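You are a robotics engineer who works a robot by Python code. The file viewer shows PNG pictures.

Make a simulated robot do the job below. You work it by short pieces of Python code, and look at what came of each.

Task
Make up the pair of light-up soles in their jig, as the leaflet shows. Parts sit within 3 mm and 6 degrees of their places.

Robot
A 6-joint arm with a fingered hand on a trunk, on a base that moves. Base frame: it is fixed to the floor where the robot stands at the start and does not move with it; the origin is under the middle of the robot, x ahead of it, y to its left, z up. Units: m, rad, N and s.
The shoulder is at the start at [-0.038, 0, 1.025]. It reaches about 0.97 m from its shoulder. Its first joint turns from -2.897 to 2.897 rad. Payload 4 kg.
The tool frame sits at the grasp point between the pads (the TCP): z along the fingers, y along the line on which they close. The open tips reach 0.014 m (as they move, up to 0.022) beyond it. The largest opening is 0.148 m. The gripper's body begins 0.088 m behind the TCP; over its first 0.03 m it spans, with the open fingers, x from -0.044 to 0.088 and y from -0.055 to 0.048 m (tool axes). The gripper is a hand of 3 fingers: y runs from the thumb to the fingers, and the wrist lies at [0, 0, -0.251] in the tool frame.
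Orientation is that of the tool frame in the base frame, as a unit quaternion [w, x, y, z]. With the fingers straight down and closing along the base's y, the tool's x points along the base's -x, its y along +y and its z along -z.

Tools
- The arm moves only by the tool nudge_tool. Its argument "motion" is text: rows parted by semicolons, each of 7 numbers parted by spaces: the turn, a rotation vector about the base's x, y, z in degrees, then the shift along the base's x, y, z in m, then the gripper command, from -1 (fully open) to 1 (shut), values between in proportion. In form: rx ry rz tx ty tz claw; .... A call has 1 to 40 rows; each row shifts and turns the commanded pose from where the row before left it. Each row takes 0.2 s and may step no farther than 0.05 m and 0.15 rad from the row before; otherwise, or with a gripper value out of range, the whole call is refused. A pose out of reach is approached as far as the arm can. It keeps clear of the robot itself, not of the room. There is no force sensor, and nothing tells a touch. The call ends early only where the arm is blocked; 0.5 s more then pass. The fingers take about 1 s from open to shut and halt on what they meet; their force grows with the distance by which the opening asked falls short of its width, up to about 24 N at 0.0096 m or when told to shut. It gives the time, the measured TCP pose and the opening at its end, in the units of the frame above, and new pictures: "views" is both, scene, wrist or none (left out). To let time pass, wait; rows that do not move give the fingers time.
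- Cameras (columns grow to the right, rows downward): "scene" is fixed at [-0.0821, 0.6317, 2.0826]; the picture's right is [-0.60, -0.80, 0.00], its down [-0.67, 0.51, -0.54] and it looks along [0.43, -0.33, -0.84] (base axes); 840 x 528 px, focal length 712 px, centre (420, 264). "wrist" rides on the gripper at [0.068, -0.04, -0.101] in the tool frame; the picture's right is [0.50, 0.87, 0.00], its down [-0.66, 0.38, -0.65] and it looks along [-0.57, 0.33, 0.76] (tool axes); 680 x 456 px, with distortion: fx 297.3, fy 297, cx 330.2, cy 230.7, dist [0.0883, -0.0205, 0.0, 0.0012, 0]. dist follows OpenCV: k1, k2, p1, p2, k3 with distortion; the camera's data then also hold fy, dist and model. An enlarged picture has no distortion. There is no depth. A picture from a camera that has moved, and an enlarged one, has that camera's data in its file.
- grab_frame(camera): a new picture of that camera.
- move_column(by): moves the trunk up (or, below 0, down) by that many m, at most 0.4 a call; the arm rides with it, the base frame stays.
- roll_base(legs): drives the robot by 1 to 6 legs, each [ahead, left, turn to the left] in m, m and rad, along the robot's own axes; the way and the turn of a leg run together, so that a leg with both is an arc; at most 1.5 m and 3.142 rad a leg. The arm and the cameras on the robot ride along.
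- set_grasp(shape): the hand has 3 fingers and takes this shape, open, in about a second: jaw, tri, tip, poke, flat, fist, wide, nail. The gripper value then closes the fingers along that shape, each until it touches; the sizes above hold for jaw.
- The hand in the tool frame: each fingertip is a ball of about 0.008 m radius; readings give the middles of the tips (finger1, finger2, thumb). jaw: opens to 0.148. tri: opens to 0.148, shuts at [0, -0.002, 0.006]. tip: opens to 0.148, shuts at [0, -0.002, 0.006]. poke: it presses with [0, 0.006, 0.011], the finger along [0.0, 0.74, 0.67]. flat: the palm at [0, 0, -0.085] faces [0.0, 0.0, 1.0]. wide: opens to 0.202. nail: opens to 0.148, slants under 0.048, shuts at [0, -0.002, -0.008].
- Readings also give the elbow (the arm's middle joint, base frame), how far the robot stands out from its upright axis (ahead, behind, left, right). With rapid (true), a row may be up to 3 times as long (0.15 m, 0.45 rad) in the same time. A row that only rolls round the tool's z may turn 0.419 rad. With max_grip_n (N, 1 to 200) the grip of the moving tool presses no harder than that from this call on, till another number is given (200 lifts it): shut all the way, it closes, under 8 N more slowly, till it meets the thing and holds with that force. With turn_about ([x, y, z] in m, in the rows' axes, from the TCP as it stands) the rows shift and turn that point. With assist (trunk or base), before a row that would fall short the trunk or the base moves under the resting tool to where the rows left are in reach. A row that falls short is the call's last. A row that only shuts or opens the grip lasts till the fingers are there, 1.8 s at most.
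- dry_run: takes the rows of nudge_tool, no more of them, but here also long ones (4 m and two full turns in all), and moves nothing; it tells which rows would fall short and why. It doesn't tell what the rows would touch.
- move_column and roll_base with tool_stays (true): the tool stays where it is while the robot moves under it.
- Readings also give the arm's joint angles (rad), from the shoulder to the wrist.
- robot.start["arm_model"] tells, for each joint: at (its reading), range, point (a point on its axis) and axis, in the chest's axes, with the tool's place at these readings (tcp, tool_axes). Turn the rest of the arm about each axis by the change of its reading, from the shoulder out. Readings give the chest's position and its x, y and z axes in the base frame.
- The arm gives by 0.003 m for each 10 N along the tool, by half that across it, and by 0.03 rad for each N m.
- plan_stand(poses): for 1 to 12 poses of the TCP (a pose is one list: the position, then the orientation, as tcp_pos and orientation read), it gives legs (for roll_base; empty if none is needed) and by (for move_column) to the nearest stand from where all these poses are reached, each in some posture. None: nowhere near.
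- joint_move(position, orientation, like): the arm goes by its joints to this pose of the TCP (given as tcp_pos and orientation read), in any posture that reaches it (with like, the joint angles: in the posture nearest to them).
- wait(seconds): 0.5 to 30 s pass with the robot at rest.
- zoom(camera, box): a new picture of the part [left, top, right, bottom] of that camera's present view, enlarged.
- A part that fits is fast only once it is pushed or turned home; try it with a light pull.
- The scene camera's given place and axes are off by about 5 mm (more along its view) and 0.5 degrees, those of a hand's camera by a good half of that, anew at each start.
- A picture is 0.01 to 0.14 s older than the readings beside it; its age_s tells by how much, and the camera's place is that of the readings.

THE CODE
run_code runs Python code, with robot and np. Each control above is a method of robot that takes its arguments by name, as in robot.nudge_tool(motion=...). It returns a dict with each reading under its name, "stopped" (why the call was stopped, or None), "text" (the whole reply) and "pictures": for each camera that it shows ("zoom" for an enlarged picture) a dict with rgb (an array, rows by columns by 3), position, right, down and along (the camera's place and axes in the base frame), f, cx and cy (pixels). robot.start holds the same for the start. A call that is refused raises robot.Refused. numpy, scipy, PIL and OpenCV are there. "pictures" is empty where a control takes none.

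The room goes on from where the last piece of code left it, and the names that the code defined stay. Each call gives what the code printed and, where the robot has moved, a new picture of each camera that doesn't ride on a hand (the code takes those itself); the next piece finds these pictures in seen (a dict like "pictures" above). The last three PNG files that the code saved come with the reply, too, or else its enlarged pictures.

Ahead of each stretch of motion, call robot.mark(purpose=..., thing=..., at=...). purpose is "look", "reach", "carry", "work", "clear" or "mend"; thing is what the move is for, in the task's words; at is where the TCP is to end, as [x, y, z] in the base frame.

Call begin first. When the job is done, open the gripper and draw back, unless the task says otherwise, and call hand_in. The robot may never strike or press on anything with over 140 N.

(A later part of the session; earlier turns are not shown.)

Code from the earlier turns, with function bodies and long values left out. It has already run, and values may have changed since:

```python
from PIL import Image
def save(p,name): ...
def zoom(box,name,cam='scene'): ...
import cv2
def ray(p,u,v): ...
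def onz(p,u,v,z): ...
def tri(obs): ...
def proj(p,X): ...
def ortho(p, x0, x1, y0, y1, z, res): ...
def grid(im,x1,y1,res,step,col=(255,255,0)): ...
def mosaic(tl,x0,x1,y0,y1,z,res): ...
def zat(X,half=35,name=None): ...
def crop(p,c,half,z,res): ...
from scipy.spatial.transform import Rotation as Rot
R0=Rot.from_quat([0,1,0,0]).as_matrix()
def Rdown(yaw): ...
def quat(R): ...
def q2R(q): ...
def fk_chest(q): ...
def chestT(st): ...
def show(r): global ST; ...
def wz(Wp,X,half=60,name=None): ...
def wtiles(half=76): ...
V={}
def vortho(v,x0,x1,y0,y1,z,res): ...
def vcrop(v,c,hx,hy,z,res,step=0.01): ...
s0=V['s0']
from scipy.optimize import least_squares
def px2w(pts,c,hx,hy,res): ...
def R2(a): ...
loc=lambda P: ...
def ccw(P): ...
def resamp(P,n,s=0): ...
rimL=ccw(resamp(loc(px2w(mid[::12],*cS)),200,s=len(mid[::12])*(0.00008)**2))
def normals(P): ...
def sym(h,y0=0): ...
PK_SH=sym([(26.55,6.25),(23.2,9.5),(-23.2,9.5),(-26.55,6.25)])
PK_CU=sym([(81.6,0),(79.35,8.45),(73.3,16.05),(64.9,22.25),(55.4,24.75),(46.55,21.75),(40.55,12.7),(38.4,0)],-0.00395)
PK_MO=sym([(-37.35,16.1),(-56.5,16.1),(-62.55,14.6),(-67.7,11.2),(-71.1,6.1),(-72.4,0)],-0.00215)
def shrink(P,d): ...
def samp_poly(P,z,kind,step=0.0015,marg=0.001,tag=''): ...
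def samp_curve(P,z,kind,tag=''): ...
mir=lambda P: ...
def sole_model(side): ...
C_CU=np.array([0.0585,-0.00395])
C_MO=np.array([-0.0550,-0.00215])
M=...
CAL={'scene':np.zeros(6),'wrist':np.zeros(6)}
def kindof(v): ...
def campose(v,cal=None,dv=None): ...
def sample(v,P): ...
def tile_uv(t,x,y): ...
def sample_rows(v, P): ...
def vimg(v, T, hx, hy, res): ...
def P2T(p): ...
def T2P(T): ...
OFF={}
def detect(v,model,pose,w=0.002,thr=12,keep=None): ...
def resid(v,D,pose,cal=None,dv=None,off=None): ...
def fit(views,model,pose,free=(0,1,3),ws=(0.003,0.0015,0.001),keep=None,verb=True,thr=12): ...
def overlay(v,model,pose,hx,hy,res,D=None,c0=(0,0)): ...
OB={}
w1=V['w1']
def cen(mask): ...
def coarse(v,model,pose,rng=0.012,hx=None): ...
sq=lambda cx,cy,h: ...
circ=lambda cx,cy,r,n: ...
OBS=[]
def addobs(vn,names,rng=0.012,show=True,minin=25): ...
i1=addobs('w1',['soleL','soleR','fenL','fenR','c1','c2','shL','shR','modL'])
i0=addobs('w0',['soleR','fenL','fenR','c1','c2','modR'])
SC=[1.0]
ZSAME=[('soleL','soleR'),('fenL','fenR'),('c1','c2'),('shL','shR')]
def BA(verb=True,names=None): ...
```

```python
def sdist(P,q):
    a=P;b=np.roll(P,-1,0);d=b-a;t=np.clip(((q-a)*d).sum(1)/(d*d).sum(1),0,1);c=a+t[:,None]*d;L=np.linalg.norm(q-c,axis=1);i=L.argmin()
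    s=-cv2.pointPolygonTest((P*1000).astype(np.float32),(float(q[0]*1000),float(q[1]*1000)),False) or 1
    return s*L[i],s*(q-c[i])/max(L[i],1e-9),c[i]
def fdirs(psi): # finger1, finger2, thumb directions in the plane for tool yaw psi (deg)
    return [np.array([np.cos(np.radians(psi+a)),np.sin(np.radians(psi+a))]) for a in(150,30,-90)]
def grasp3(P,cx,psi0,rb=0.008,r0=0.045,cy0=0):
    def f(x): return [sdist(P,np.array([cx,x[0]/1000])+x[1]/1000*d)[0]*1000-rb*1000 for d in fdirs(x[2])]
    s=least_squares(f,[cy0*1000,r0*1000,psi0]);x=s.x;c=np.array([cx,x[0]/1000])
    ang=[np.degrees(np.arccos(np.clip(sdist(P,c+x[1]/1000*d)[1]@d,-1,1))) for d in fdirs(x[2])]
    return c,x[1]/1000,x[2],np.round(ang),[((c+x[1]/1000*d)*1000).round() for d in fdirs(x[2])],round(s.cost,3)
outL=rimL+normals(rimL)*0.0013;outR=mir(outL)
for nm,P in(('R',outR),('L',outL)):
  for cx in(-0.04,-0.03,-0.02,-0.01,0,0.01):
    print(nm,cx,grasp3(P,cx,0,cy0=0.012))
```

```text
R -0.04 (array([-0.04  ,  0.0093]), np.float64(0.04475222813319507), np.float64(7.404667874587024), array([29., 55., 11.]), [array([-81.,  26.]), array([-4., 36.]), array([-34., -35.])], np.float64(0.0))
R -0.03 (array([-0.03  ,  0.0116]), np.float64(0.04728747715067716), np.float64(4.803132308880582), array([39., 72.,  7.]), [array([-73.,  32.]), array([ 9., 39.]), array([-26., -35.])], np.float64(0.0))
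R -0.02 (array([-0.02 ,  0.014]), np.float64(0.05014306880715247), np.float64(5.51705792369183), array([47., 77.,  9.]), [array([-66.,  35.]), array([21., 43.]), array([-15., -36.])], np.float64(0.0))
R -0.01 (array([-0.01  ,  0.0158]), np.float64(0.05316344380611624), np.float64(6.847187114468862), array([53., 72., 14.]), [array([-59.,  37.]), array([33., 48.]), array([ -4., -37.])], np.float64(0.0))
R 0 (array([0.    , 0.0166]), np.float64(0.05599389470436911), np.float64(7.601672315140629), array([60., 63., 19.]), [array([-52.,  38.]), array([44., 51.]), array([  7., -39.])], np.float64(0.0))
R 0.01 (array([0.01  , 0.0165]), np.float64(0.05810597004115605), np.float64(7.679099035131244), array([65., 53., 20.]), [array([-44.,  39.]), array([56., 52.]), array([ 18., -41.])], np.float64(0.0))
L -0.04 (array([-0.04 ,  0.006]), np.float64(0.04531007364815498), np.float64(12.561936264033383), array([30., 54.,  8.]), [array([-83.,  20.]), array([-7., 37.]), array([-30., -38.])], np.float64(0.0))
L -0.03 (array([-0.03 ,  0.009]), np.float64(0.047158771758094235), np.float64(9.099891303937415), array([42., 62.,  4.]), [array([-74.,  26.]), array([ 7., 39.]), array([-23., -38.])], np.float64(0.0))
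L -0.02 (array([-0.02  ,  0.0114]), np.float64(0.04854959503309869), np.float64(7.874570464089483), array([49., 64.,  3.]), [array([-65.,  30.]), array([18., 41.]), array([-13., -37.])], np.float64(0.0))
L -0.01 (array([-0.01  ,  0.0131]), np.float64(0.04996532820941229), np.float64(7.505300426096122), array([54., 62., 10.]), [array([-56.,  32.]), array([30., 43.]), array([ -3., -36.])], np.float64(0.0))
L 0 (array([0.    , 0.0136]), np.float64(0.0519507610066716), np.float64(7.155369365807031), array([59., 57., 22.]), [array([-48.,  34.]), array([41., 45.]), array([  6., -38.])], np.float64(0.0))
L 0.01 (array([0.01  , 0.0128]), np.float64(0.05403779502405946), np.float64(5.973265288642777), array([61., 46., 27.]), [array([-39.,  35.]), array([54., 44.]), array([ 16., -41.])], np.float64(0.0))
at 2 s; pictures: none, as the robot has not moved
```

```python
CL=[-1.0]
def o2c(o): return float(np.clip(1-2*o/0.148,-1,1))
def curT():
    T=np.eye(4);T[:3,:3]=q2R(ST['orientation']);T[:3,3]=ST['tcp_pos'];return T
def curypr(): return Rot.from_matrix(q2R(ST['orientation'])@R0.T).as_euler('ZYX',degrees=True)
YAW=[29.66]
def plan(wps,claw=None,v=0.04,w=7.5,cfrac=(0.1,0.8),blend=0.5,start=None):
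    # wps: list of (x,y,z,yaw[,pitch,roll]); yaw is unwrapped; corners are rounded
    y=curypr();y[0]+=360*np.round((YAW[0]-y[0])/360)
    P=[np.r_[ST['tcp_pos'],y] if start is None else np.array(start,float)]+[np.array(list(p)+[0]*(6-len(p)),float) for p in wps]
    seg=[max(np.linalg.norm(b[:3]-a[:3])/v,np.linalg.norm(b[3:]-a[3:])/w,1e-6) for a,b in zip(P,P[1:])]
    S=np.r_[0,np.cumsum(seg)];P=np.array(P);tot=S[-1]
    lin=lambda s:np.array([np.interp(s,S,P[:,k]) for k in range(6)])
    def at(s):
        for i in range(1,len(S)-1):
            b=min(seg[i-1],seg[i])*blend
            if abs(s-S[i])<b:
                t=(s-S[i]+b)/(2*b);return (1-t)**2*lin(S[i]-b)+2*t*(1-t)*P[i]+t*t*lin(S[i]+b)
        return lin(s)
    n=int(np.ceil(tot+ (1.6 if tot>1.5 else 0.3)));wt=np.ones(n)
    if n>=4: wt[0]=0.5;wt[-1]=0.3;wt[-2]=0.7
    elif n==3: wt[0]=0.7;wt[-1]=0.5
    ss=np.cumsum(wt)/wt.sum()*tot;rows=[];prev=P[0];c0=CL[0];c1=c0 if claw is None else claw
    for i,s in enumerate(ss):
        p=at(s);rv=(Rot.from_euler('ZYX',p[3:],degrees=True)*Rot.from_euler('ZYX',prev[3:],degrees=True).inv()).as_rotvec(degrees=True)
        f=np.clip(((i+1)/n-cfrac[0])/max(cfrac[1]-cfrac[0],1e-6),0,1)
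        rows.append(np.r_[rv,p[:3]-prev[:3],c0+(c1-c0)*f]);prev=p
    return rows,P[-1]
fmt=lambda rows:'; '.join(' '.join('%.5f'%a for a in r) for r in rows)
def run(rows,**kw):
    for i in range(0,len(rows),40):
        r=robot.nudge_tool(motion=fmt(rows[i:i+40]),**kw);CL[0]=float(rows[i:i+40][-1][6])
        if r['stopped']: break
    show(r);y=curypr()[0];YAW[0]=y+360*np.round((YAW[0]+sum(a[2] for a in rows)-y)/360);return r
def go(wps,claw=None,dry=False,kw={},**k):
    rows,end=plan(wps,claw,**k)
    if dry: print(len(rows),robot.dry_run(motion=fmt(rows[:40]))['text'].split('\n')[0]);return
    r=run(rows,**kw);print(' err mm',((np.array(r['tcp_pos'])-end[:3])*1000).round(1),'deg',(np.r_[YAW[0],curypr()[1:]]-end[3:]).round(2));return r
def snapw(name,half=57):
    full=robot.grab_frame(camera='wrist')['pictures']['wrist'];V[name]=dict(full=full,tiles=wtiles(half),st=ST);return V[name]
def snaps(name,Xs,half=44):
    full=robot.grab_frame(camera='scene')['pictures']['scene'];V[name]=dict(full=full,tiles=[zat(X,half) for X in Xs]);return V[name]
def place(pose,c,dpsi):
    X=P2T(pose)@np.r_[c[0],c[1],0,1];return X[0],X[1],pose[3]+dpsi
gR=grasp3(outR,-0.036,0,cy0=0.012);print(gR)
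x,y,psi=place(OB['soleR']['pose'],gR[0],gR[2]);print(x,y,psi)
go([(x-0.012,y,0.93,psi),(x,y,0.865,psi)],claw=o2c(0.102),dry=True)
go([(x-0.012,y,0.93,psi),(x,y,0.865,psi),(x,y,0.825,psi)],claw=o2c(0.102),dry=True)
```

```text
(array([-0.036 ,  0.0102]), np.float64(0.0457196508768341), np.float64(5.736343937500167), array([34., 63.,  8.]), [array([-78.,  29.]), array([ 1., 37.]), array([-31., -35.])], np.float64(0.0))
0.8949271928882886 -0.015435248110658495 -61.02297866792743
16 every row is in reach
17 every row is in reach
at 2 s; pictures: scene
```

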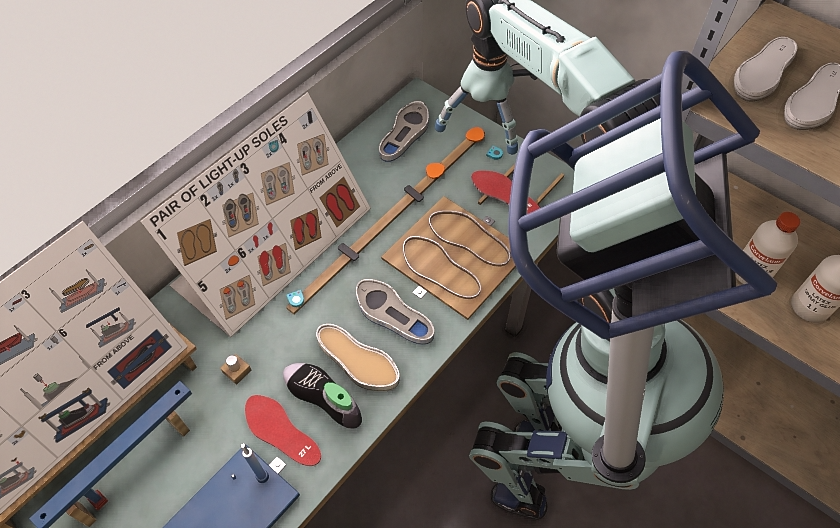

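```python
# project both views on vertical planes parallel to the back wall
hd=np.radians(13.2);ex=np.array([np.cos(hd),np.sin(hd),0]);ey=np.array([-np.sin(hd),np.cos(hd),0])
def vplane(d,yc,zc):
    T=np.eye(4);T[:3,0]=[0,0,1];T[:3,1]=ey;T[:3,2]=np.cross([0,0,1],ey);T[:3,3]=d*ex+yc*ey+[0,0,zc];return T
print('table back edge d',np.array([1.0516,-0.208,0])@ex,'hand d',np.array([x,y,0])@ex,np.array([x,y,0])@ey)
T=vplane(0.99,-0.2,1.0)
Image.fromarray(np.hstack([vimg(v,T,0.25,0.3,0.001) for v in(s0,w1,V['w0'])])).save('a.png')
```

```text
table back edge d 0.9763185932783991 hand d 0.8677575822670944 -0.21938483510287723
at 2 s; pictures: a.png
```

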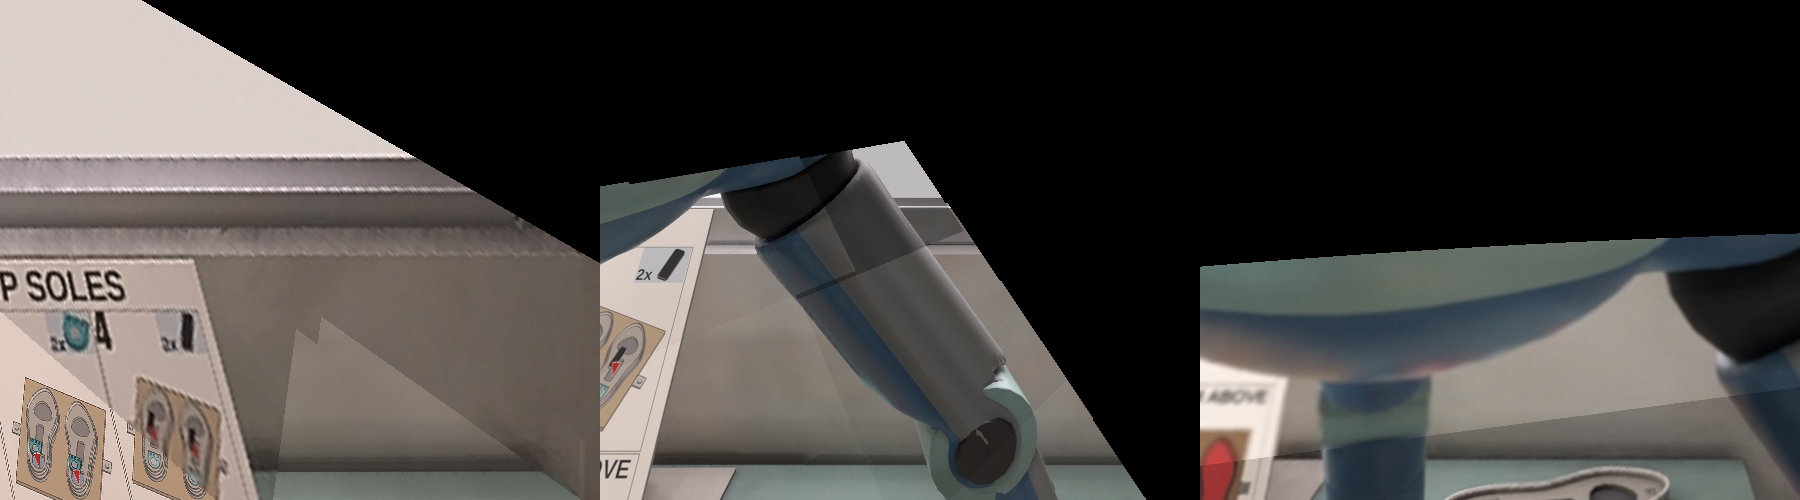

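```python
robot.mark(purpose='reach',thing='right sole',at=[x,y,0.826])
go([(x-0.012,y,0.93,psi),(x,y,0.865,psi)],claw=o2c(0.102))
v=snapw('w2');save(v['full'],'w.png')
i1=addobs('w2',['soleR','c2','c1','modR'],rng=0.006);Image.fromarray(i1).save('a.png')
```

```text
t 5.4 stop None tcp [0.8931, -0.0168, 0.866] q [0.001, 0.507, 0.862, -0.002] open 0.102
 ypr [-60.93  -0.21  -0.14] tips [[0.0514, 0.0288, 0.0059], [-0.0501, 0.0292, 0.0054], [0.0002, -0.0584, 0.0058]] j [0.532, 0.939, 0.0, 0.702, 0.094, 1.339, -0.538]
 err mm [-1.8 -1.4  1. ] deg [ 0.1  -0.21 -0.14]
w2 soleR [  0.9004  -0.059    0.8128 -66.6602   0.       0.    ] [(204, 204, 0.04)]
w2 c2 no edges
w2 c1 [   0.7956   -0.1937    0.8121 -174.0624    0.        0.    ] [(18, 17, 0.07)]
w2 modR no edges
at 5 s; pictures: scene, w.png, a.png
```

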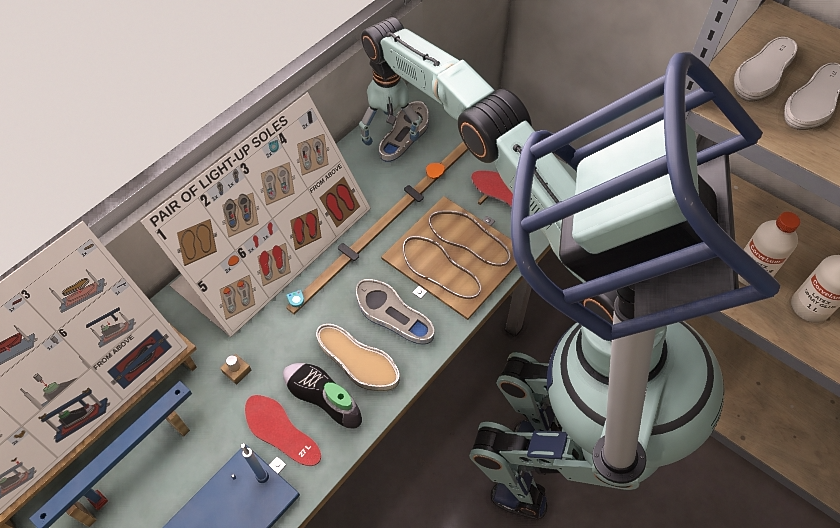

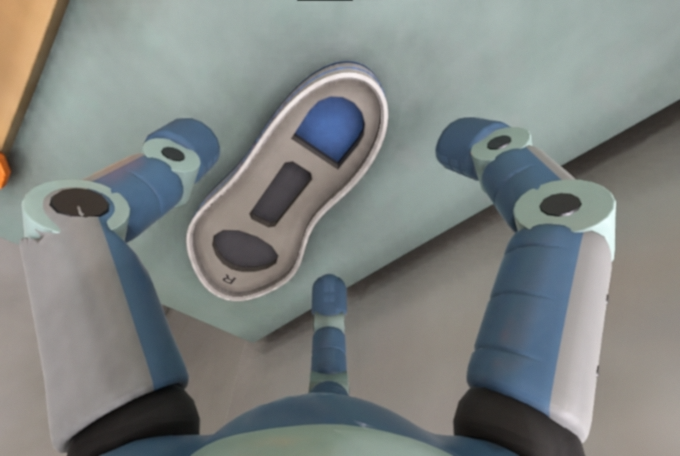

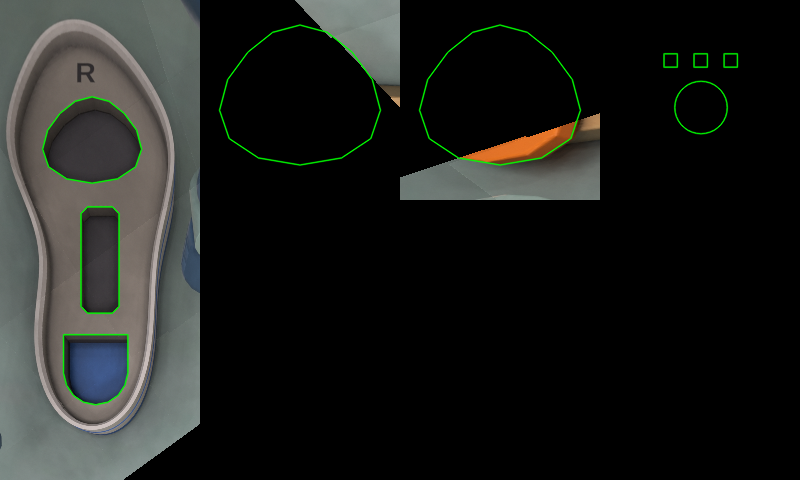

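```python
BA()
p,Ds=fit([V['w2']],M['soleR'],OB['soleR']['pose'],free=(0,1,2,3,4,5),ws=(0.001,0.001))
pr=OB['soleR']['pose'].copy();pr[2]+=0.0055
q,Ds=fit([V['w2'],s0,w1],M['rimR'],pr,free=(0,1,2,3),ws=(0.002,0.0015))
print(q-OB['soleR']['pose'])
z=zat([0.89,-0.02,0.87],45,'b.png')
Image.fromarray(overlay(V['w2'],M['rimR'],q,0.115,0.06,0.0002,c0=(0.01,0))).save('a.png')
```

```text
cost 113.6 scene [ 4.8  0.5  3.6 -1.   1.2  8.3] wrist [-2.28 -0.21  1.52  0.66 -2.75 -3.67] +- [1.2  1.54 1.56 0.57 1.55 1.73] scale -5.4
  w0 [ 0.05 -0.9   1.8   0.2  -0.1  -0.51]
  w1 [ 0.23 -0.28 -0.1  -0.01 -0.04  0.15]
  w2 [ 0.38  0.15 -0.27 -0.01  0.05 -0.09]
  c1 [   0.7919   -0.1948    0.8128 -173.8894] [0.42 0.41 2.31 0.45]
  c2 [ 0.762  -0.0493  0.8128 15.9324] [0.45 0.46 2.31 0.48]
  fenL [ 0.5298  0.1076  0.8156 12.9953] [0.73 0.73 2.3  0.12]
  fenR [ 0.5544  0.0014  0.8156 13.165 ] [0.59 0.61 2.3  0.11]
  modL [  0.6603   0.3901   0.8171 -14.8813] [1.11 1.05 2.31 0.47]
  modR [ 0.7212 -0.2002  0.8069 19.8469] [0.45 0.43 2.31 0.37]
  shL [ 0.6946  0.2386  0.813  12.2346] [0.85 0.81 2.31 0.24]
  shR [0.7374 0.0313 0.813  6.6486] [0.54 0.54 2.31 0.23]
  soleL [ 0.5043  0.2473  0.8136 15.8625] [0.94 0.92 2.3  0.12]
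  soleR [  0.8971  -0.0564   0.8135 -66.9112] [0.5  0.51 2.31 0.12]
[  0.8976  -0.0569   0.8126 -66.897   -0.0448  -0.0679] [(204, 204, 0.04)]
[  0.8967  -0.0565   0.8203 -66.9725   0.       0.    ] [(124, 121, 0.12), (179, 141, 0.2), (100, 97, 0.16)]
[-0.0004 -0.0001  0.0067 -0.0612  0.      0.    ]
at 5 s; pictures: b.png, a.png
```

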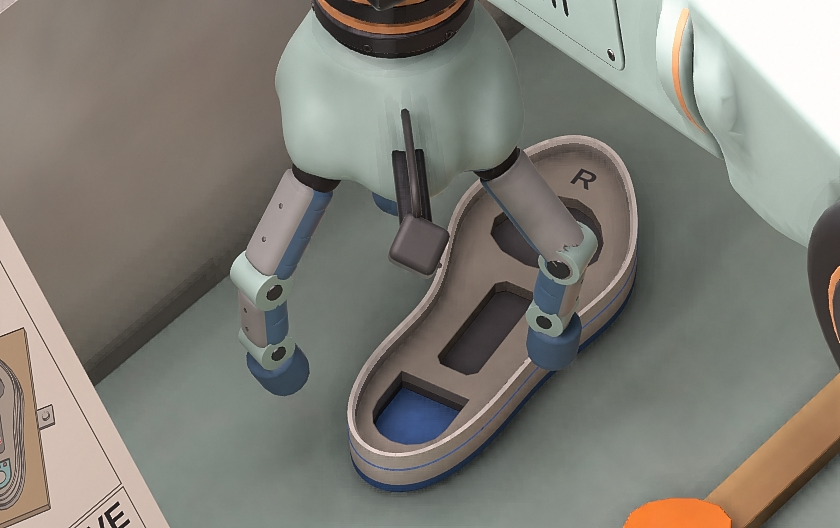

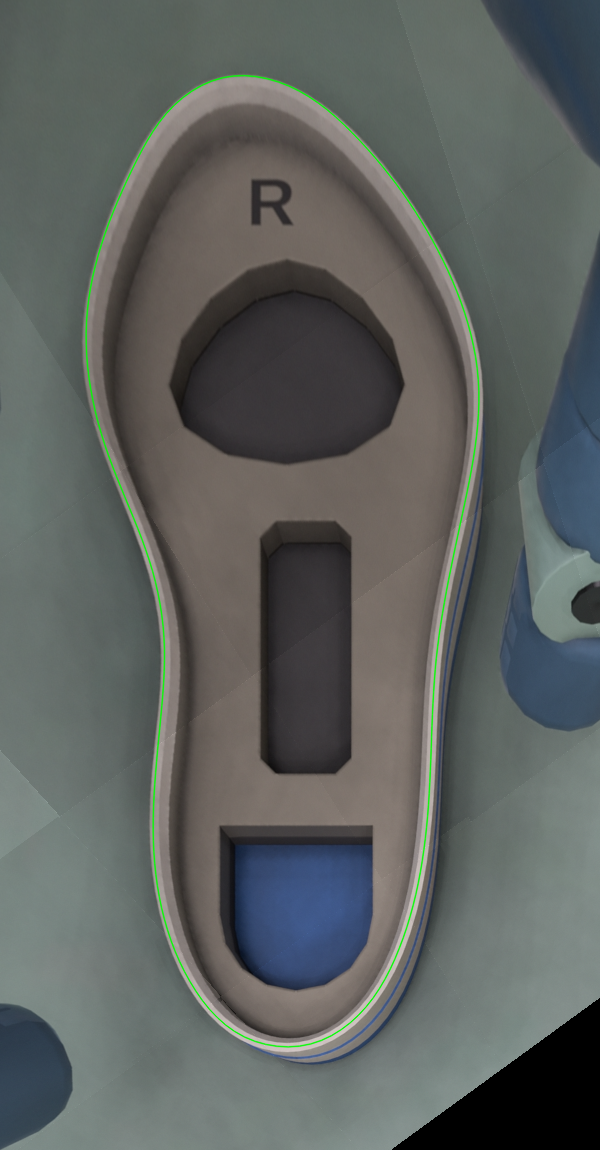

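```python
def stT(st):
    T=np.eye(4);T[:3,:3]=q2R(st['orientation']);T[:3,3]=st['tcp_pos'];return T
def toolT(v):
    # tool pose that belongs to the (finer) camera reading of this view
    T=stT(v['st']);return T
def tipview(v,st,k,half=0.02,res=0.0001,r=0.008):
    X=(stT(st)@np.r_[st['fingertips'][k],1])[:3];pos,Rc=campose(v);a=X-pos;a/=np.linalg.norm(a)
    up=np.array([0,0,1.])-a*a[2];up/=np.linalg.norm(up);T=np.eye(4);T[:3,0]=up;T[:3,2]=-a;T[:3,1]=np.cross(-a,up);T[:3,3]=X
    im=vimg(v,T,half,half,res);c=int(half/res);cv2.circle(im,(c,c),int(r/res),(0,255,0),1,cv2.LINE_AA);return im
s2=snaps('s2',[[0.89,-0.02,0.87]],40)
Image.fromarray(np.vstack([np.hstack([tipview(V['w2'],ST,k) for k in range(3)]),np.hstack([tipview(s2,ST,k) for k in range(3)])])).save('a.png')
```

```text
at 5 s; pictures: a.png
```

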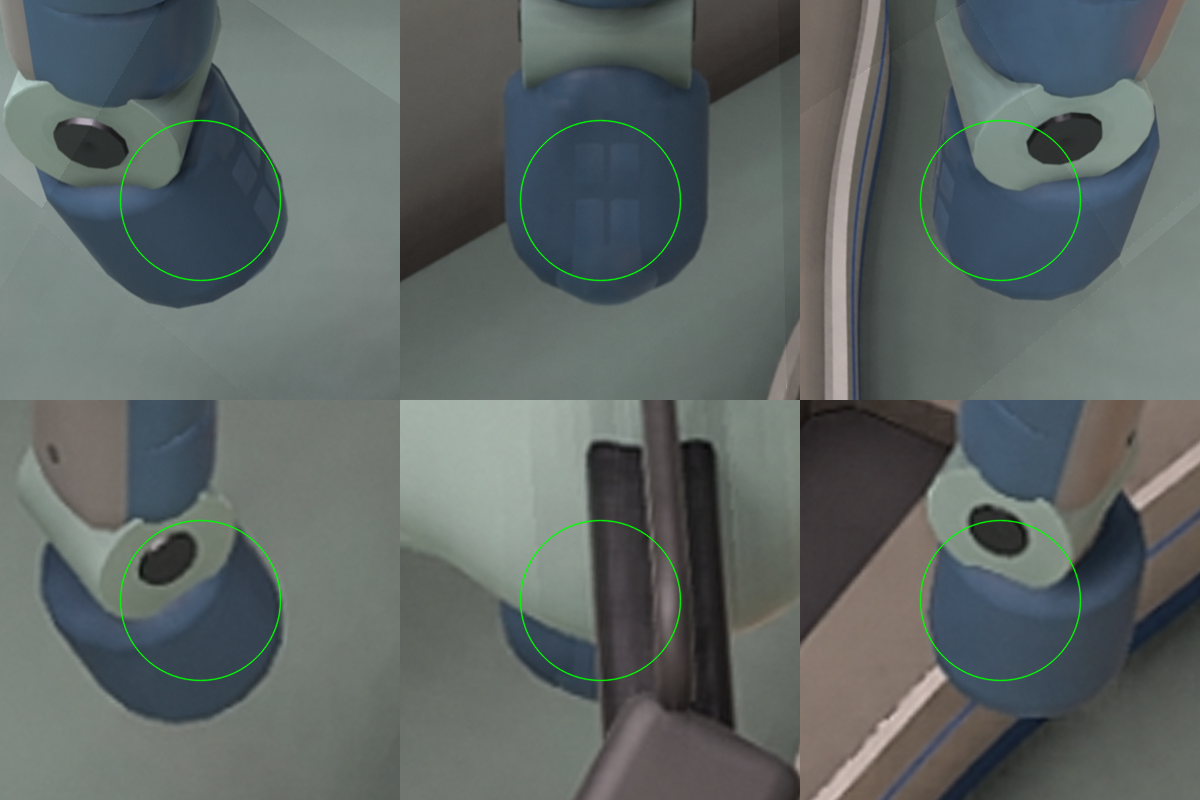

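```python
x,y,psi=place(OB['soleR']['pose'],gR[0],gR[2]);print(x,y,psi)
go([(x,y,0.822,psi)],v=0.025)
def grip(o,n=1,**kw):
    c=o2c(o) if o>0 else 1.0
    return run([np.r_[np.zeros(6),c]]*n,**kw)
grip(0.064,max_grip_n=15)
v=snapw('w3');save(v['full'],'w.png')
p,Ds=fit([v],M['soleR'],coarse(v,M['soleR'],OB['soleR']['pose'],0.008),free=(0,1,2,3,4,5),ws=(0.002,0.001,0.001));print(p-OB['soleR']['pose'])
z=zat([0.89,-0.02,0.83],45,'b.png')
```

```text
0.8924158601067884 -0.01928813724495434 -61.174903540501475
t 6.4 stop None tcp [0.8934, -0.02, 0.8215] q [0.001, 0.51, 0.86, 0.003] open 0.102
 ypr [-61.34   0.08   0.35] tips [[0.0514, 0.0288, 0.0059], [-0.0501, 0.0292, 0.0054], [0.0002, -0.0584, 0.0058]] j [0.532, 0.976, 0.0, 0.757, 0.105, 1.244, -0.541]
 err mm [ 1.  -0.7 -0.5] deg [-0.16  0.08  0.35]
t 7.9 stop None tcp [0.8932, -0.0201, 0.8218] q [0.0, 0.51, 0.86, 0.002] open 0.0655
 ypr [-61.34   0.12   0.2 ] tips [[0.0326, 0.0213, 0.0047], [-0.029, 0.0185, 0.0047], [0.0006, -0.0444, 0.0059]] j [0.532, 0.974, 0.0, 0.757, 0.105, 1.244, -0.543]
[  0.8978  -0.0589   0.8129 -68.8155  -0.0187   1.0103] [(204, 201, 0.04)]
[ 0.0007 -0.0025 -0.0007 -1.9043 -0.0187  1.0103]
at 8 s; pictures: scene, w.png, b.png
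```

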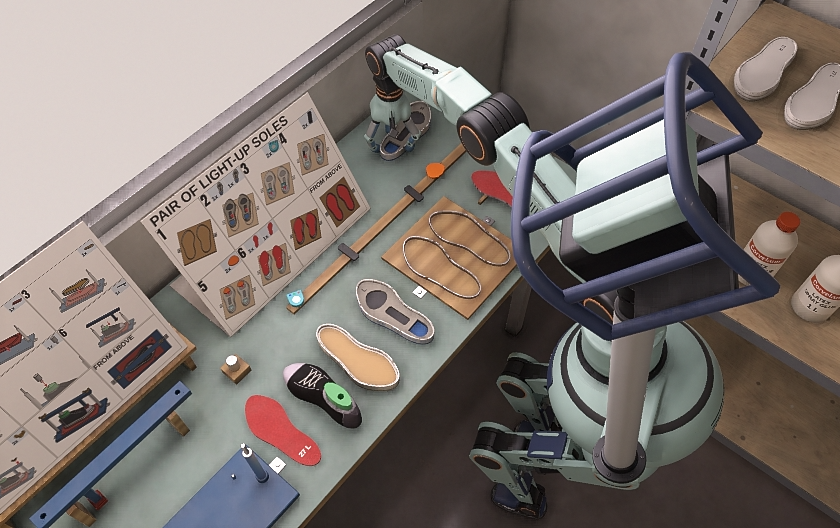

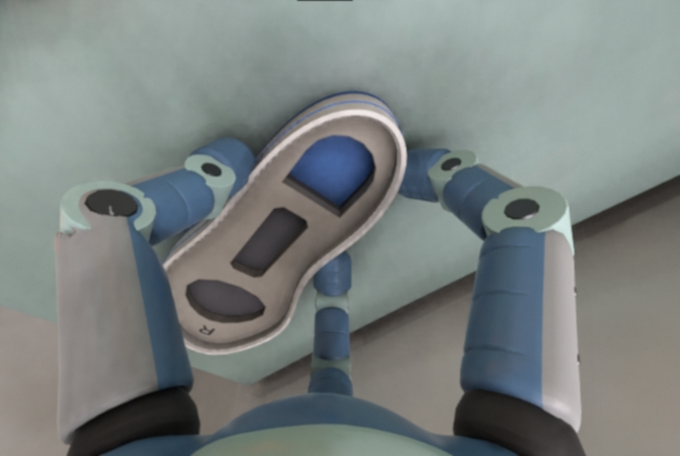

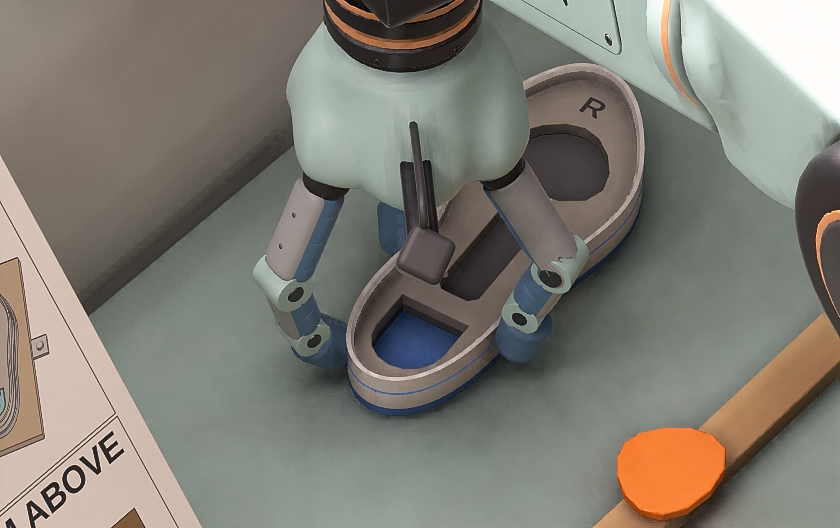

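```python
def tipsW(st=None):
    st=st or ST;return (stT(st)@np.c_[np.array(st['fingertips']),np.ones(3)].T).T[:,:3]
Tl=np.linalg.inv(P2T(p))
for X in tipsW():
    q_=(Tl@np.r_[X,1])[:3];print(q_*1000,sdist(outR,q_[:2])[0]*1000)
Image.fromarray(np.vstack([np.hstack([tipview(V['w3'],ST,k) for k in range(3)])])).save('a.png')
```

```text
[-72.9938  26.6955   3.9182] 3.619231281472547
[-11.5535  31.9326   3.6705] 3.3425332722101238
[-32.7195 -34.2941   3.489 ] 7.087094138285271
at 8 s; pictures: a.png
```

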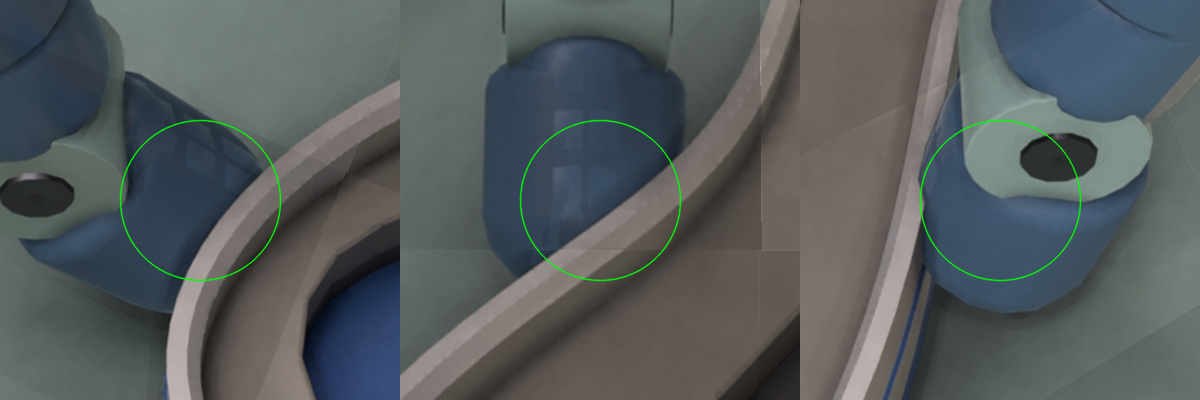

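```python
grip(0.058,max_grip_n=12)
v=snapw('w4');save(v['full'],'w.png')
p4,Ds=fit([v],M['soleR'],coarse(v,M['soleR'],p,0.006),free=(0,1,2,3,4,5),ws=(0.002,0.001,0.001));print(p4-p)
Tl=np.linalg.inv(P2T(p4))
for X in tipsW():
    q_=(Tl@np.r_[X,1])[:3];print(q_*1000,sdist(outR,q_[:2])[0]*1000)
```

```text
t 8.6 stop None tcp [0.8931, -0.0201, 0.8218] q [-0.001, 0.51, 0.86, 0.002] open 0.0661
 ypr [-61.34   0.22   0.14] tips [[0.033, 0.0199, 0.0059], [-0.0292, 0.0181, 0.0048], [-0.001, -0.0445, 0.0063]] j [0.532, 0.974, 0.0, 0.757, 0.105, 1.244, -0.541]
[  0.897   -0.0593   0.8128 -68.4413   0.1233   0.5895] [(204, 199, 0.04)]
[-0.0009 -0.0003 -0.      0.3743  0.142  -0.4208]
[-73.1091  26.5124   2.8133] 3.5141483687394017
[-11.162   32.4259   3.7475] 3.859878842124956
[-31.4071 -33.1908   2.8335] 5.917784841313417
at 9 s; pictures: scene, w.png
```

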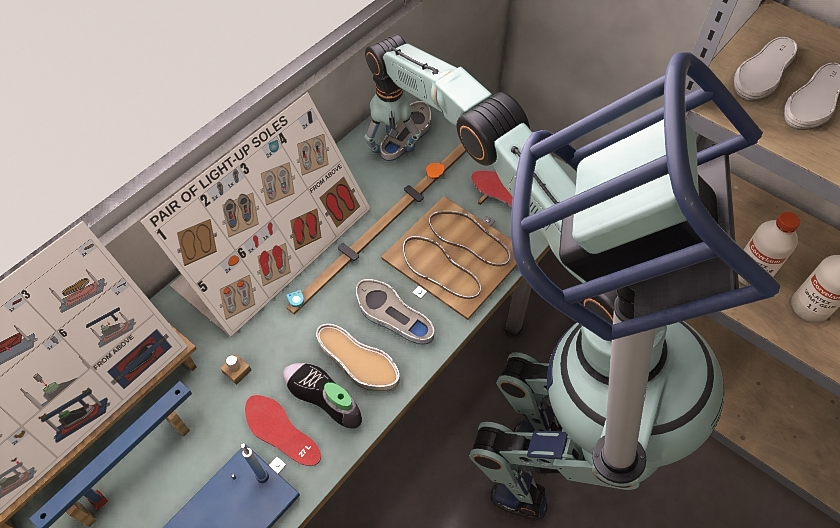

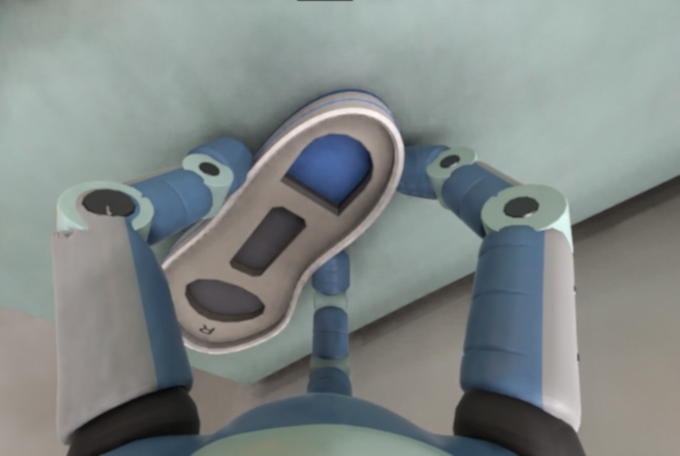

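```python
xf,yf,psf=place(OB['fenR']['pose'],(-0.036,0.0105),7.1);print(xf,yf,psf)
robot.mark(purpose='carry',thing='right sole',at=[xf,yf,0.831])
t=ST['tcp_pos']
go([(t[0]-0.003,t[1],0.857,YAW[0])],v=0.02)
v=snapw('w5');save(v['full'],'w.png')
def camT(v):
    pos,Rc=campose(v);T=np.eye(4);T[:3,:3]=Rc;T[:3,3]=pos;return T
def carry_pose(v_old,p_old,v_new): return T2P(camT(v_new)@np.linalg.inv(camT(v_old))@P2T(p_old))
pp=carry_pose(V['w4'],p4,v);print(pp)
p5,Ds=fit([v],M['soleR'],pp,free=(0,1,2,3,4,5),ws=(0.004,0.002,0.001,0.001));print(p5-pp)
```

```text
0.516994101834347 0.003453899450899054 20.26497454622747
t 9.9 stop None tcp [0.8906, -0.021, 0.8582] q [-0.001, 0.51, 0.86, -0.001] open 0.0673
 ypr [-61.34   0.04  -0.16] tips [[0.0324, 0.0177, 0.0043], [-0.0294, 0.0162, 0.0053], [0.0003, -0.0465, 0.0068]] j [0.538, 0.932, 0.0, 0.744, 0.098, 1.307, -0.538]
 err mm [ 0.5 -0.9  1.2] deg [-0.    0.04 -0.16]
[  0.8927  -0.0605   0.8486 -68.3657   0.0202   0.2676]
[  0.8912  -0.0617   0.8479 -68.4646   1.0057   0.258 ] [(204, 203, 0.04)]
[-0.0015 -0.0012 -0.0007 -0.0989  0.9855 -0.0096]
at 10 s; pictures: scene, w.png
```

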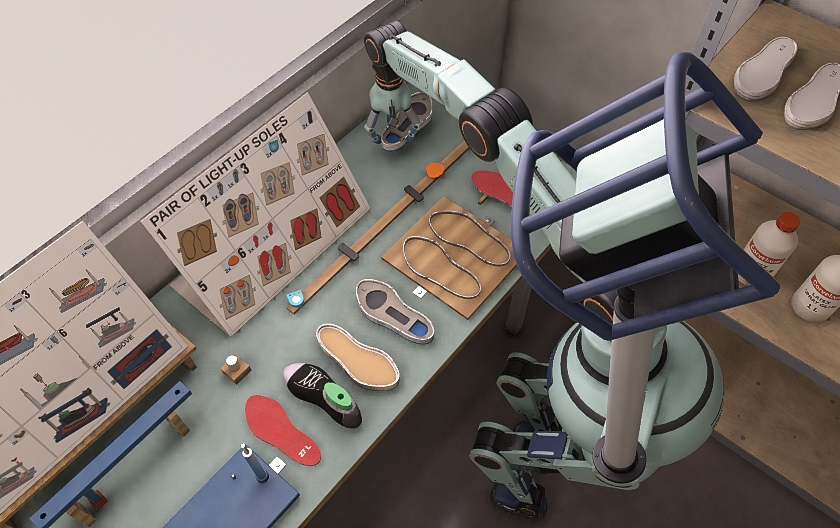

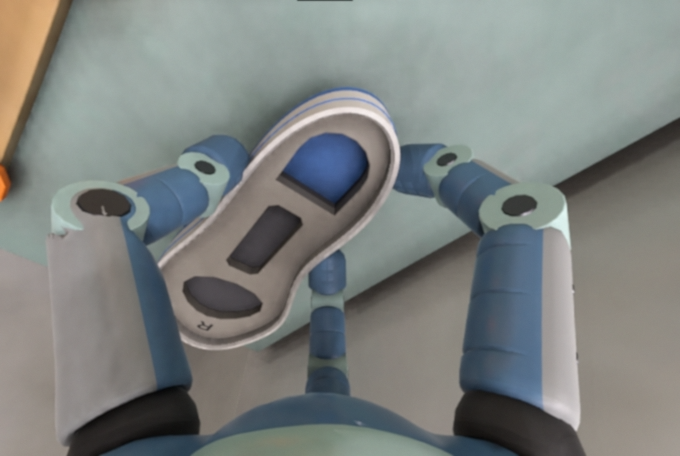

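```python
def tool_for(v,p_now,p_goal):
    # tool pose (x,y,z,yaw,pitch,roll) that brings the held part from p_now (seen in view v) to p_goal
    T=P2T(p_goal)@np.linalg.inv(P2T(p_now))@stT(v['st'])
    e=Rot.from_matrix(T[:3,:3]@R0.T).as_euler('ZYX',degrees=True);return np.r_[T[:3,3],e]
def near(yaw,ref): return yaw+360*np.round((ref-yaw)/360)
f=OB['fenR']['pose'];goal=[f[0],f[1],f[2]-0.008+0.0146+0.022,f[3],0,0]
tp=tool_for(V['w5'],p5,goal);print(tp)
t=ST['tcp_pos']
go([(t[0]-0.04,t[1],0.885,-58),(tp[0]+0.04,tp[1],0.885,tp[3]-3,tp[4],tp[5]),tuple(tp)],v=0.035,w=7)
v=snapw('w6');save(v['full'],'w.png')
pp=carry_pose(V['w5'],p5,v);print(pp)
p6,Ds=fit([v],M['soleR'],coarse(v,M['soleR'],pp,0.006),free=(0,1,2,3,4,5),ws=(0.002,0.001,0.001));print(p6-pp)
s=snaps('s6',[[0.56,0.0,0.83],[0.53,0.11,0.815]]);save(s['tiles'][0],'b.png')
```

```text
[ 0.5139  0.0068  0.8538 20.2969 -0.9258 -0.5378]
t 13.6 stop None tcp [0.5134, 0.0078, 0.8535] q [0.009, -0.178, 0.984, -0.004] open 0.0675
 ypr [20.51 -0.93 -0.63] tips [[0.0324, 0.0177, 0.0043], [-0.0321, 0.0164, 0.0048], [0.0003, -0.0465, 0.0068]] j [0.457, 0.019, 0.0, 2.435, 0.159, 0.506, -1.998]
 err mm [-0.5  1.  -0.3] deg [ 0.22 -0.01 -0.1 ]
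[ 0.5549  0.002   0.8459 13.3875  0.0337 -0.116 ]
[ 0.5554  0.0018  0.846  13.2217  0.2984 -0.0833] [(204, 204, 0.06)]
[ 0.0005 -0.0001  0.0001 -0.1658  0.2647  0.0327]
at 14 s; pictures: scene, w.png, b.png
```

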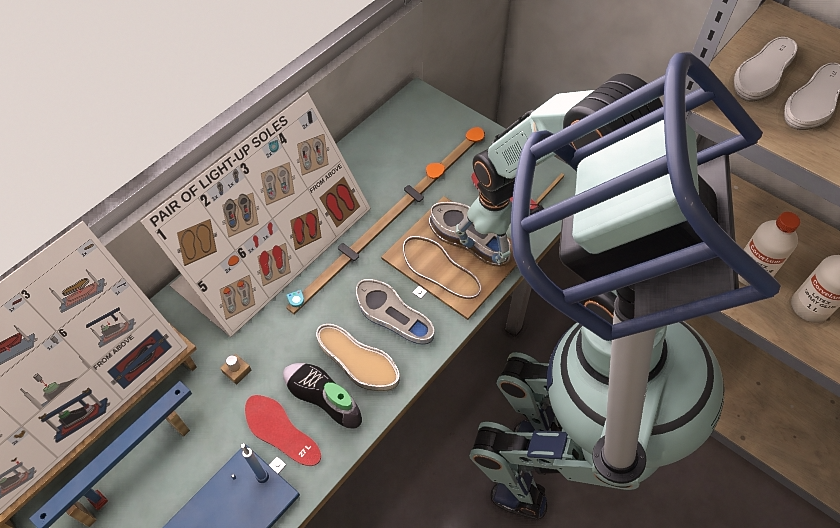

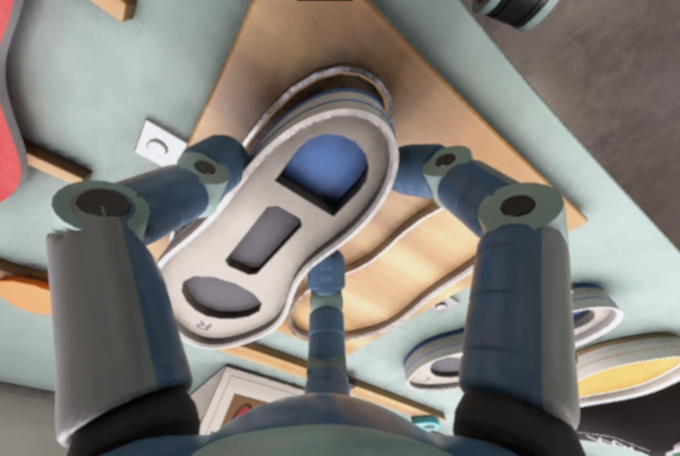

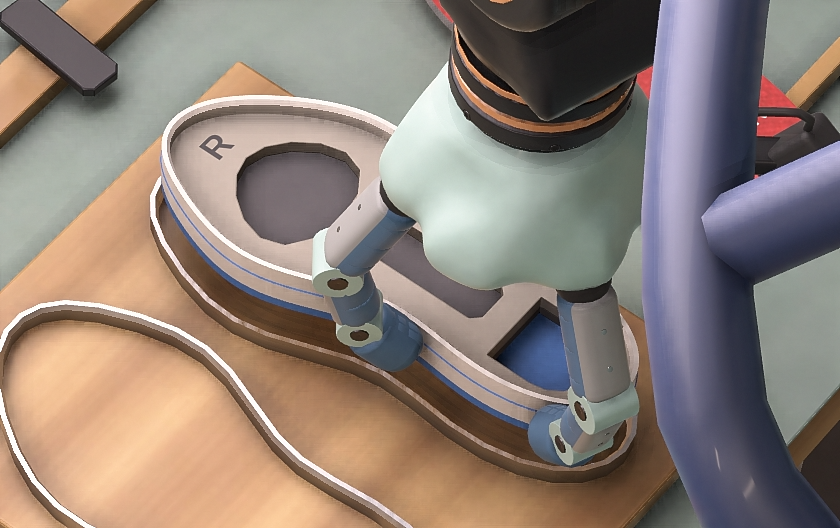

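```python
# rim offset in the sole frame
rimobs=[(s0,'L',OB['soleL']['pose']),(w1,'L',OB['soleL']['pose']),(s0,'R',OB['soleR']['pose']),(V['w2'],'R',OB['soleR']['pose']),(V['w5'],'R',p5),(V['w6'],'R',p6)]
rd=[]
for v_,sd,p_ in rimobs:
    p_,_=fit([v_],M['sole'+sd],p_,ws=(0.001,),verb=False)
    D=detect(v_,M['rim'+sd],T2P(P2T(p_)@P2T([0,0,0.0065])),0.002);rd.append((v_,sd,p_,D))
def f(x):
    return np.concatenate([resid(v_,dict(D,p=D['p']*(1+x[4]/1000)),T2P(P2T(p_)@P2T([x[0]/1000,x[1]/1000*(1 if sd=='L' else -1),x[2]/1000,x[3]*(1 if sd=='L' else -1)])))*1000 for v_,sd,p_,D in rd])
s_=least_squares(f,[0,0,6.5,0,0],loss='cauchy',f_scale=0.2);print(s_.x,np.median(abs(s_.fun)))
xr=s_.x
```

```text
[-0.4888  0.5347  6.9964  0.0062 -5.9355] 0.0985171057967007
at 14 s; pictures: none, as the robot has not moved
```

```python
k=0.9945
rimL=rimL*k+[xr[0]/1000,xr[1]/1000];outL=rimL+normals(rimL)*0.0013;outR=mir(outL)
PK_SH=PK_SH*k;PK_CU=PK_CU*k;PK_MO=PK_MO*k;C_CU=C_CU*k;C_MO=C_MO*k
for m_ in('cush','shank','mod','modO'):
    for c in M[m_]: c['p'][:,:2]*=k;c['poly'][:,:2]*=k
M['soleL']=sole_model('L');M['soleR']=sole_model('R')
M['rimL']=[samp_curve(rimL,0.007,'ridge',tag='rim')];M['rimR']=[samp_curve(mir(rimL),0.007,'ridge',tag='rim')]
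fo=rimL+normals(rimL)*0.0038
M['fenL']=[samp_curve(fo,0,'ridge',tag='fen')];M['fenR']=[samp_curve(mir(fo),0,'ridge',tag='fen')]
OFF[('fen','scene')]=0;OFF[('fen','wrist')]=0;SC[0]=1
def redetect():
    for i,(vn,n,D) in enumerate(OBS):
        m_=M[OB[n]['m']];p_,Ds=fit([V[vn]],m_,OB[n]['pose'],ws=(0.0015,0.0012),verb=False)
        D=Ds[0][1];kk=abs(resid(V[vn],D,p_))<0.0008;OBS[i]=(vn,n,{a:b[kk] for a,b in D.items()})
redetect()
p6,_=fit([V['w6']],M['soleR'],p6,free=(0,1,2,3,4,5),ws=(0.001,0.001))
OB['h6']=dict(m='soleR',pose=p6.copy())
i1=addobs('w6',['h6','fenL','fenR'],rng=0.003);i2=addobs('s6',['h6','fenL','fenR'],rng=0.003)
Image.fromarray(np.hstack([i1,i2])).save('a.png')
BA()
```

```text
[ 0.5548  0.0015  0.8466 13.2216  0.2976 -0.0816] [(202, 202, 0.06)]
w6 h6 [ 0.5548  0.0015  0.8466 13.2206  0.2976 -0.0816] [(202, 202, 0.06)]
w6 fenL [ 0.5314  0.1078  0.8156 12.9357  0.      0.    ] [(102, 95, 0.19)]
w6 fenR [ 0.5555  0.0018  0.8156 12.9542  0.      0.    ] [(43, 38, 0.11)]
s6 h6 [ 0.5539  0.0029  0.8466 13.0623  0.2976 -0.0816] [(157, 144, 0.11)]
s6 fenL [ 0.5304  0.1072  0.8156 13.0185  0.      0.    ] [(200, 199, 0.13)]
s6 fenR [ 0.5549  0.002   0.8156 13.1425  0.      0.    ] [(97, 92, 0.11)]
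cost 165.2 scene [ 4.3  0.6  3.3 -0.9 -0.5 10.7] wrist [-2.09  0.07  1.57  0.34 -2.47 -3.54] +- [0.94 1.35 1.4  0.5  1.51 1.72] scale -2.4
  w0 [-0.09 -1.25  1.65  0.92  0.27 -0.47]
  w1 [-0.03 -0.56 -0.23  0.03 -0.1   0.2 ]
  w2 [-0.08 -0.08 -0.32 -0.05  0.04  0.12]
  w6 [ 0.14  0.8   0.21 -0.07  0.05 -0.26]
  c1 [   0.792    -0.1947    0.8137 -173.9591] [0.37 0.36 2.26 0.45]
  c2 [ 0.7621 -0.0496  0.8136 15.951 ] [0.41 0.4  2.26 0.47]
  fenL [ 0.5309  0.1066  0.8166 13.0178] [0.65 0.59 2.25 0.1 ]
  fenR [ 0.5553  0.0017  0.8166 13.1524] [0.51 0.49 2.25 0.1 ]
  h6 [ 0.5552  0.0018  0.8462 13.1887] [0.51 0.49 2.25 0.11]
  modL [  0.6606   0.389    0.8179 -14.8745] [1.03 0.88 2.26 0.47]
  modR [ 0.7214 -0.2001  0.8078 19.9172] [0.38 0.36 2.26 0.37]
  shL [ 0.6947  0.2378  0.8139 12.2164] [0.78 0.68 2.26 0.23]
  shR [0.7376 0.0309 0.8139 6.6335] [0.5  0.46 2.26 0.22]
  soleL [ 0.505   0.2465  0.8144 15.8798] [0.85 0.74 2.26 0.12]
  soleR [  0.897   -0.0566   0.8144 -66.9041] [0.46 0.49 2.26 0.11]
at 14 s; pictures: a.png
```

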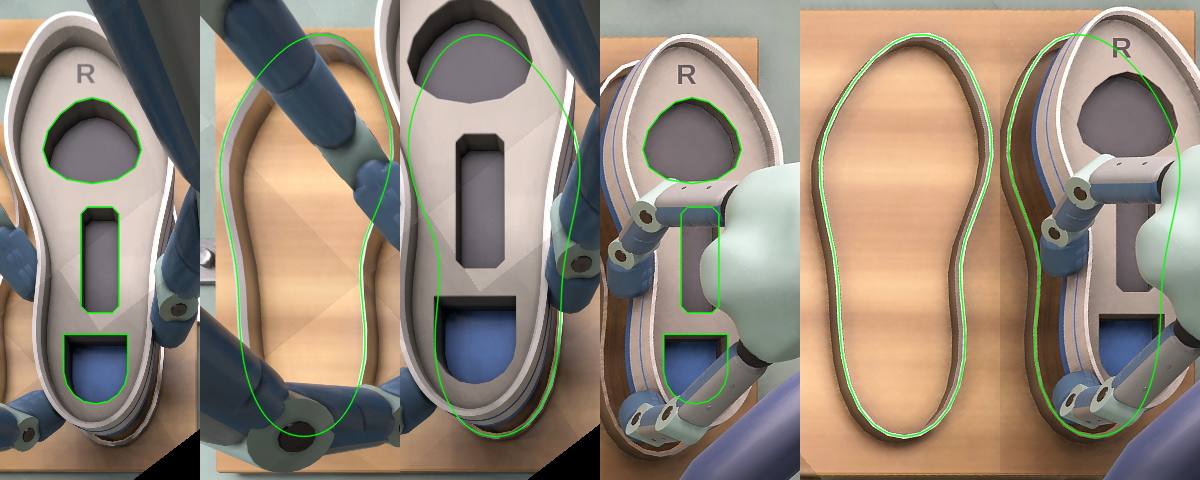

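```python
def rel(d=(0,0,0),rv=(0,0,0),n=None,claw=None,step=0.008,**kw):
    d=np.array(d,float);rv=np.array(rv,float)
    n=n or max(1,int(np.ceil(np.linalg.norm(d)/step)));wt=np.ones(n)
    if n>=3: wt[-1]=0.5
    wt/=wt.sum();c=CL[0] if claw is None else claw
    return run([np.r_[rv*a,d*a,c] for a in wt],**kw)
rel((0,0,-0.0238),rv=Rot.from_rotvec(np.radians(-0.3)*np.array([-np.sin(0.23),np.cos(0.23),0])).as_rotvec(degrees=True),step=0.005)
v=snapw('w7');pp=carry_pose(V['w6'],OB['h6']['pose'],v);print(pp)
p7,Ds=fit([v],M['soleR'],pp,free=(0,1,2,3,4,5),ws=(0.003,0.001,0.001));print(p7-pp)
s=snaps('s7',[[0.56,0.0,0.83],[0.53,0.11,0.815]]);save(s['tiles'][0],'b.png');save(v['full'],'w.png')
```

```text
t 14.8 stop None tcp [0.5128, 0.0079, 0.831] q [0.009, -0.177, 0.984, 0.0] open 0.0681
 ypr [20.4  -1.02 -0.18] tips [[0.0306, 0.0169, 0.0036], [-0.0312, 0.0148, 0.0046], [0.0001, -0.0463, 0.0057]] j [0.454, 0.08, 0.0, 2.447, 0.199, 0.433, -2.035]
[ 0.555   0.0025  0.8242 12.9051  0.1558  0.3633]
[ 0.5556  0.0014  0.8247 12.3996  0.3411  0.9513] [(202, 202, 0.06)]
[ 0.0006 -0.0011  0.0005 -0.5055  0.1852  0.588 ]
at 15 s; pictures: scene, b.png, w.png
```

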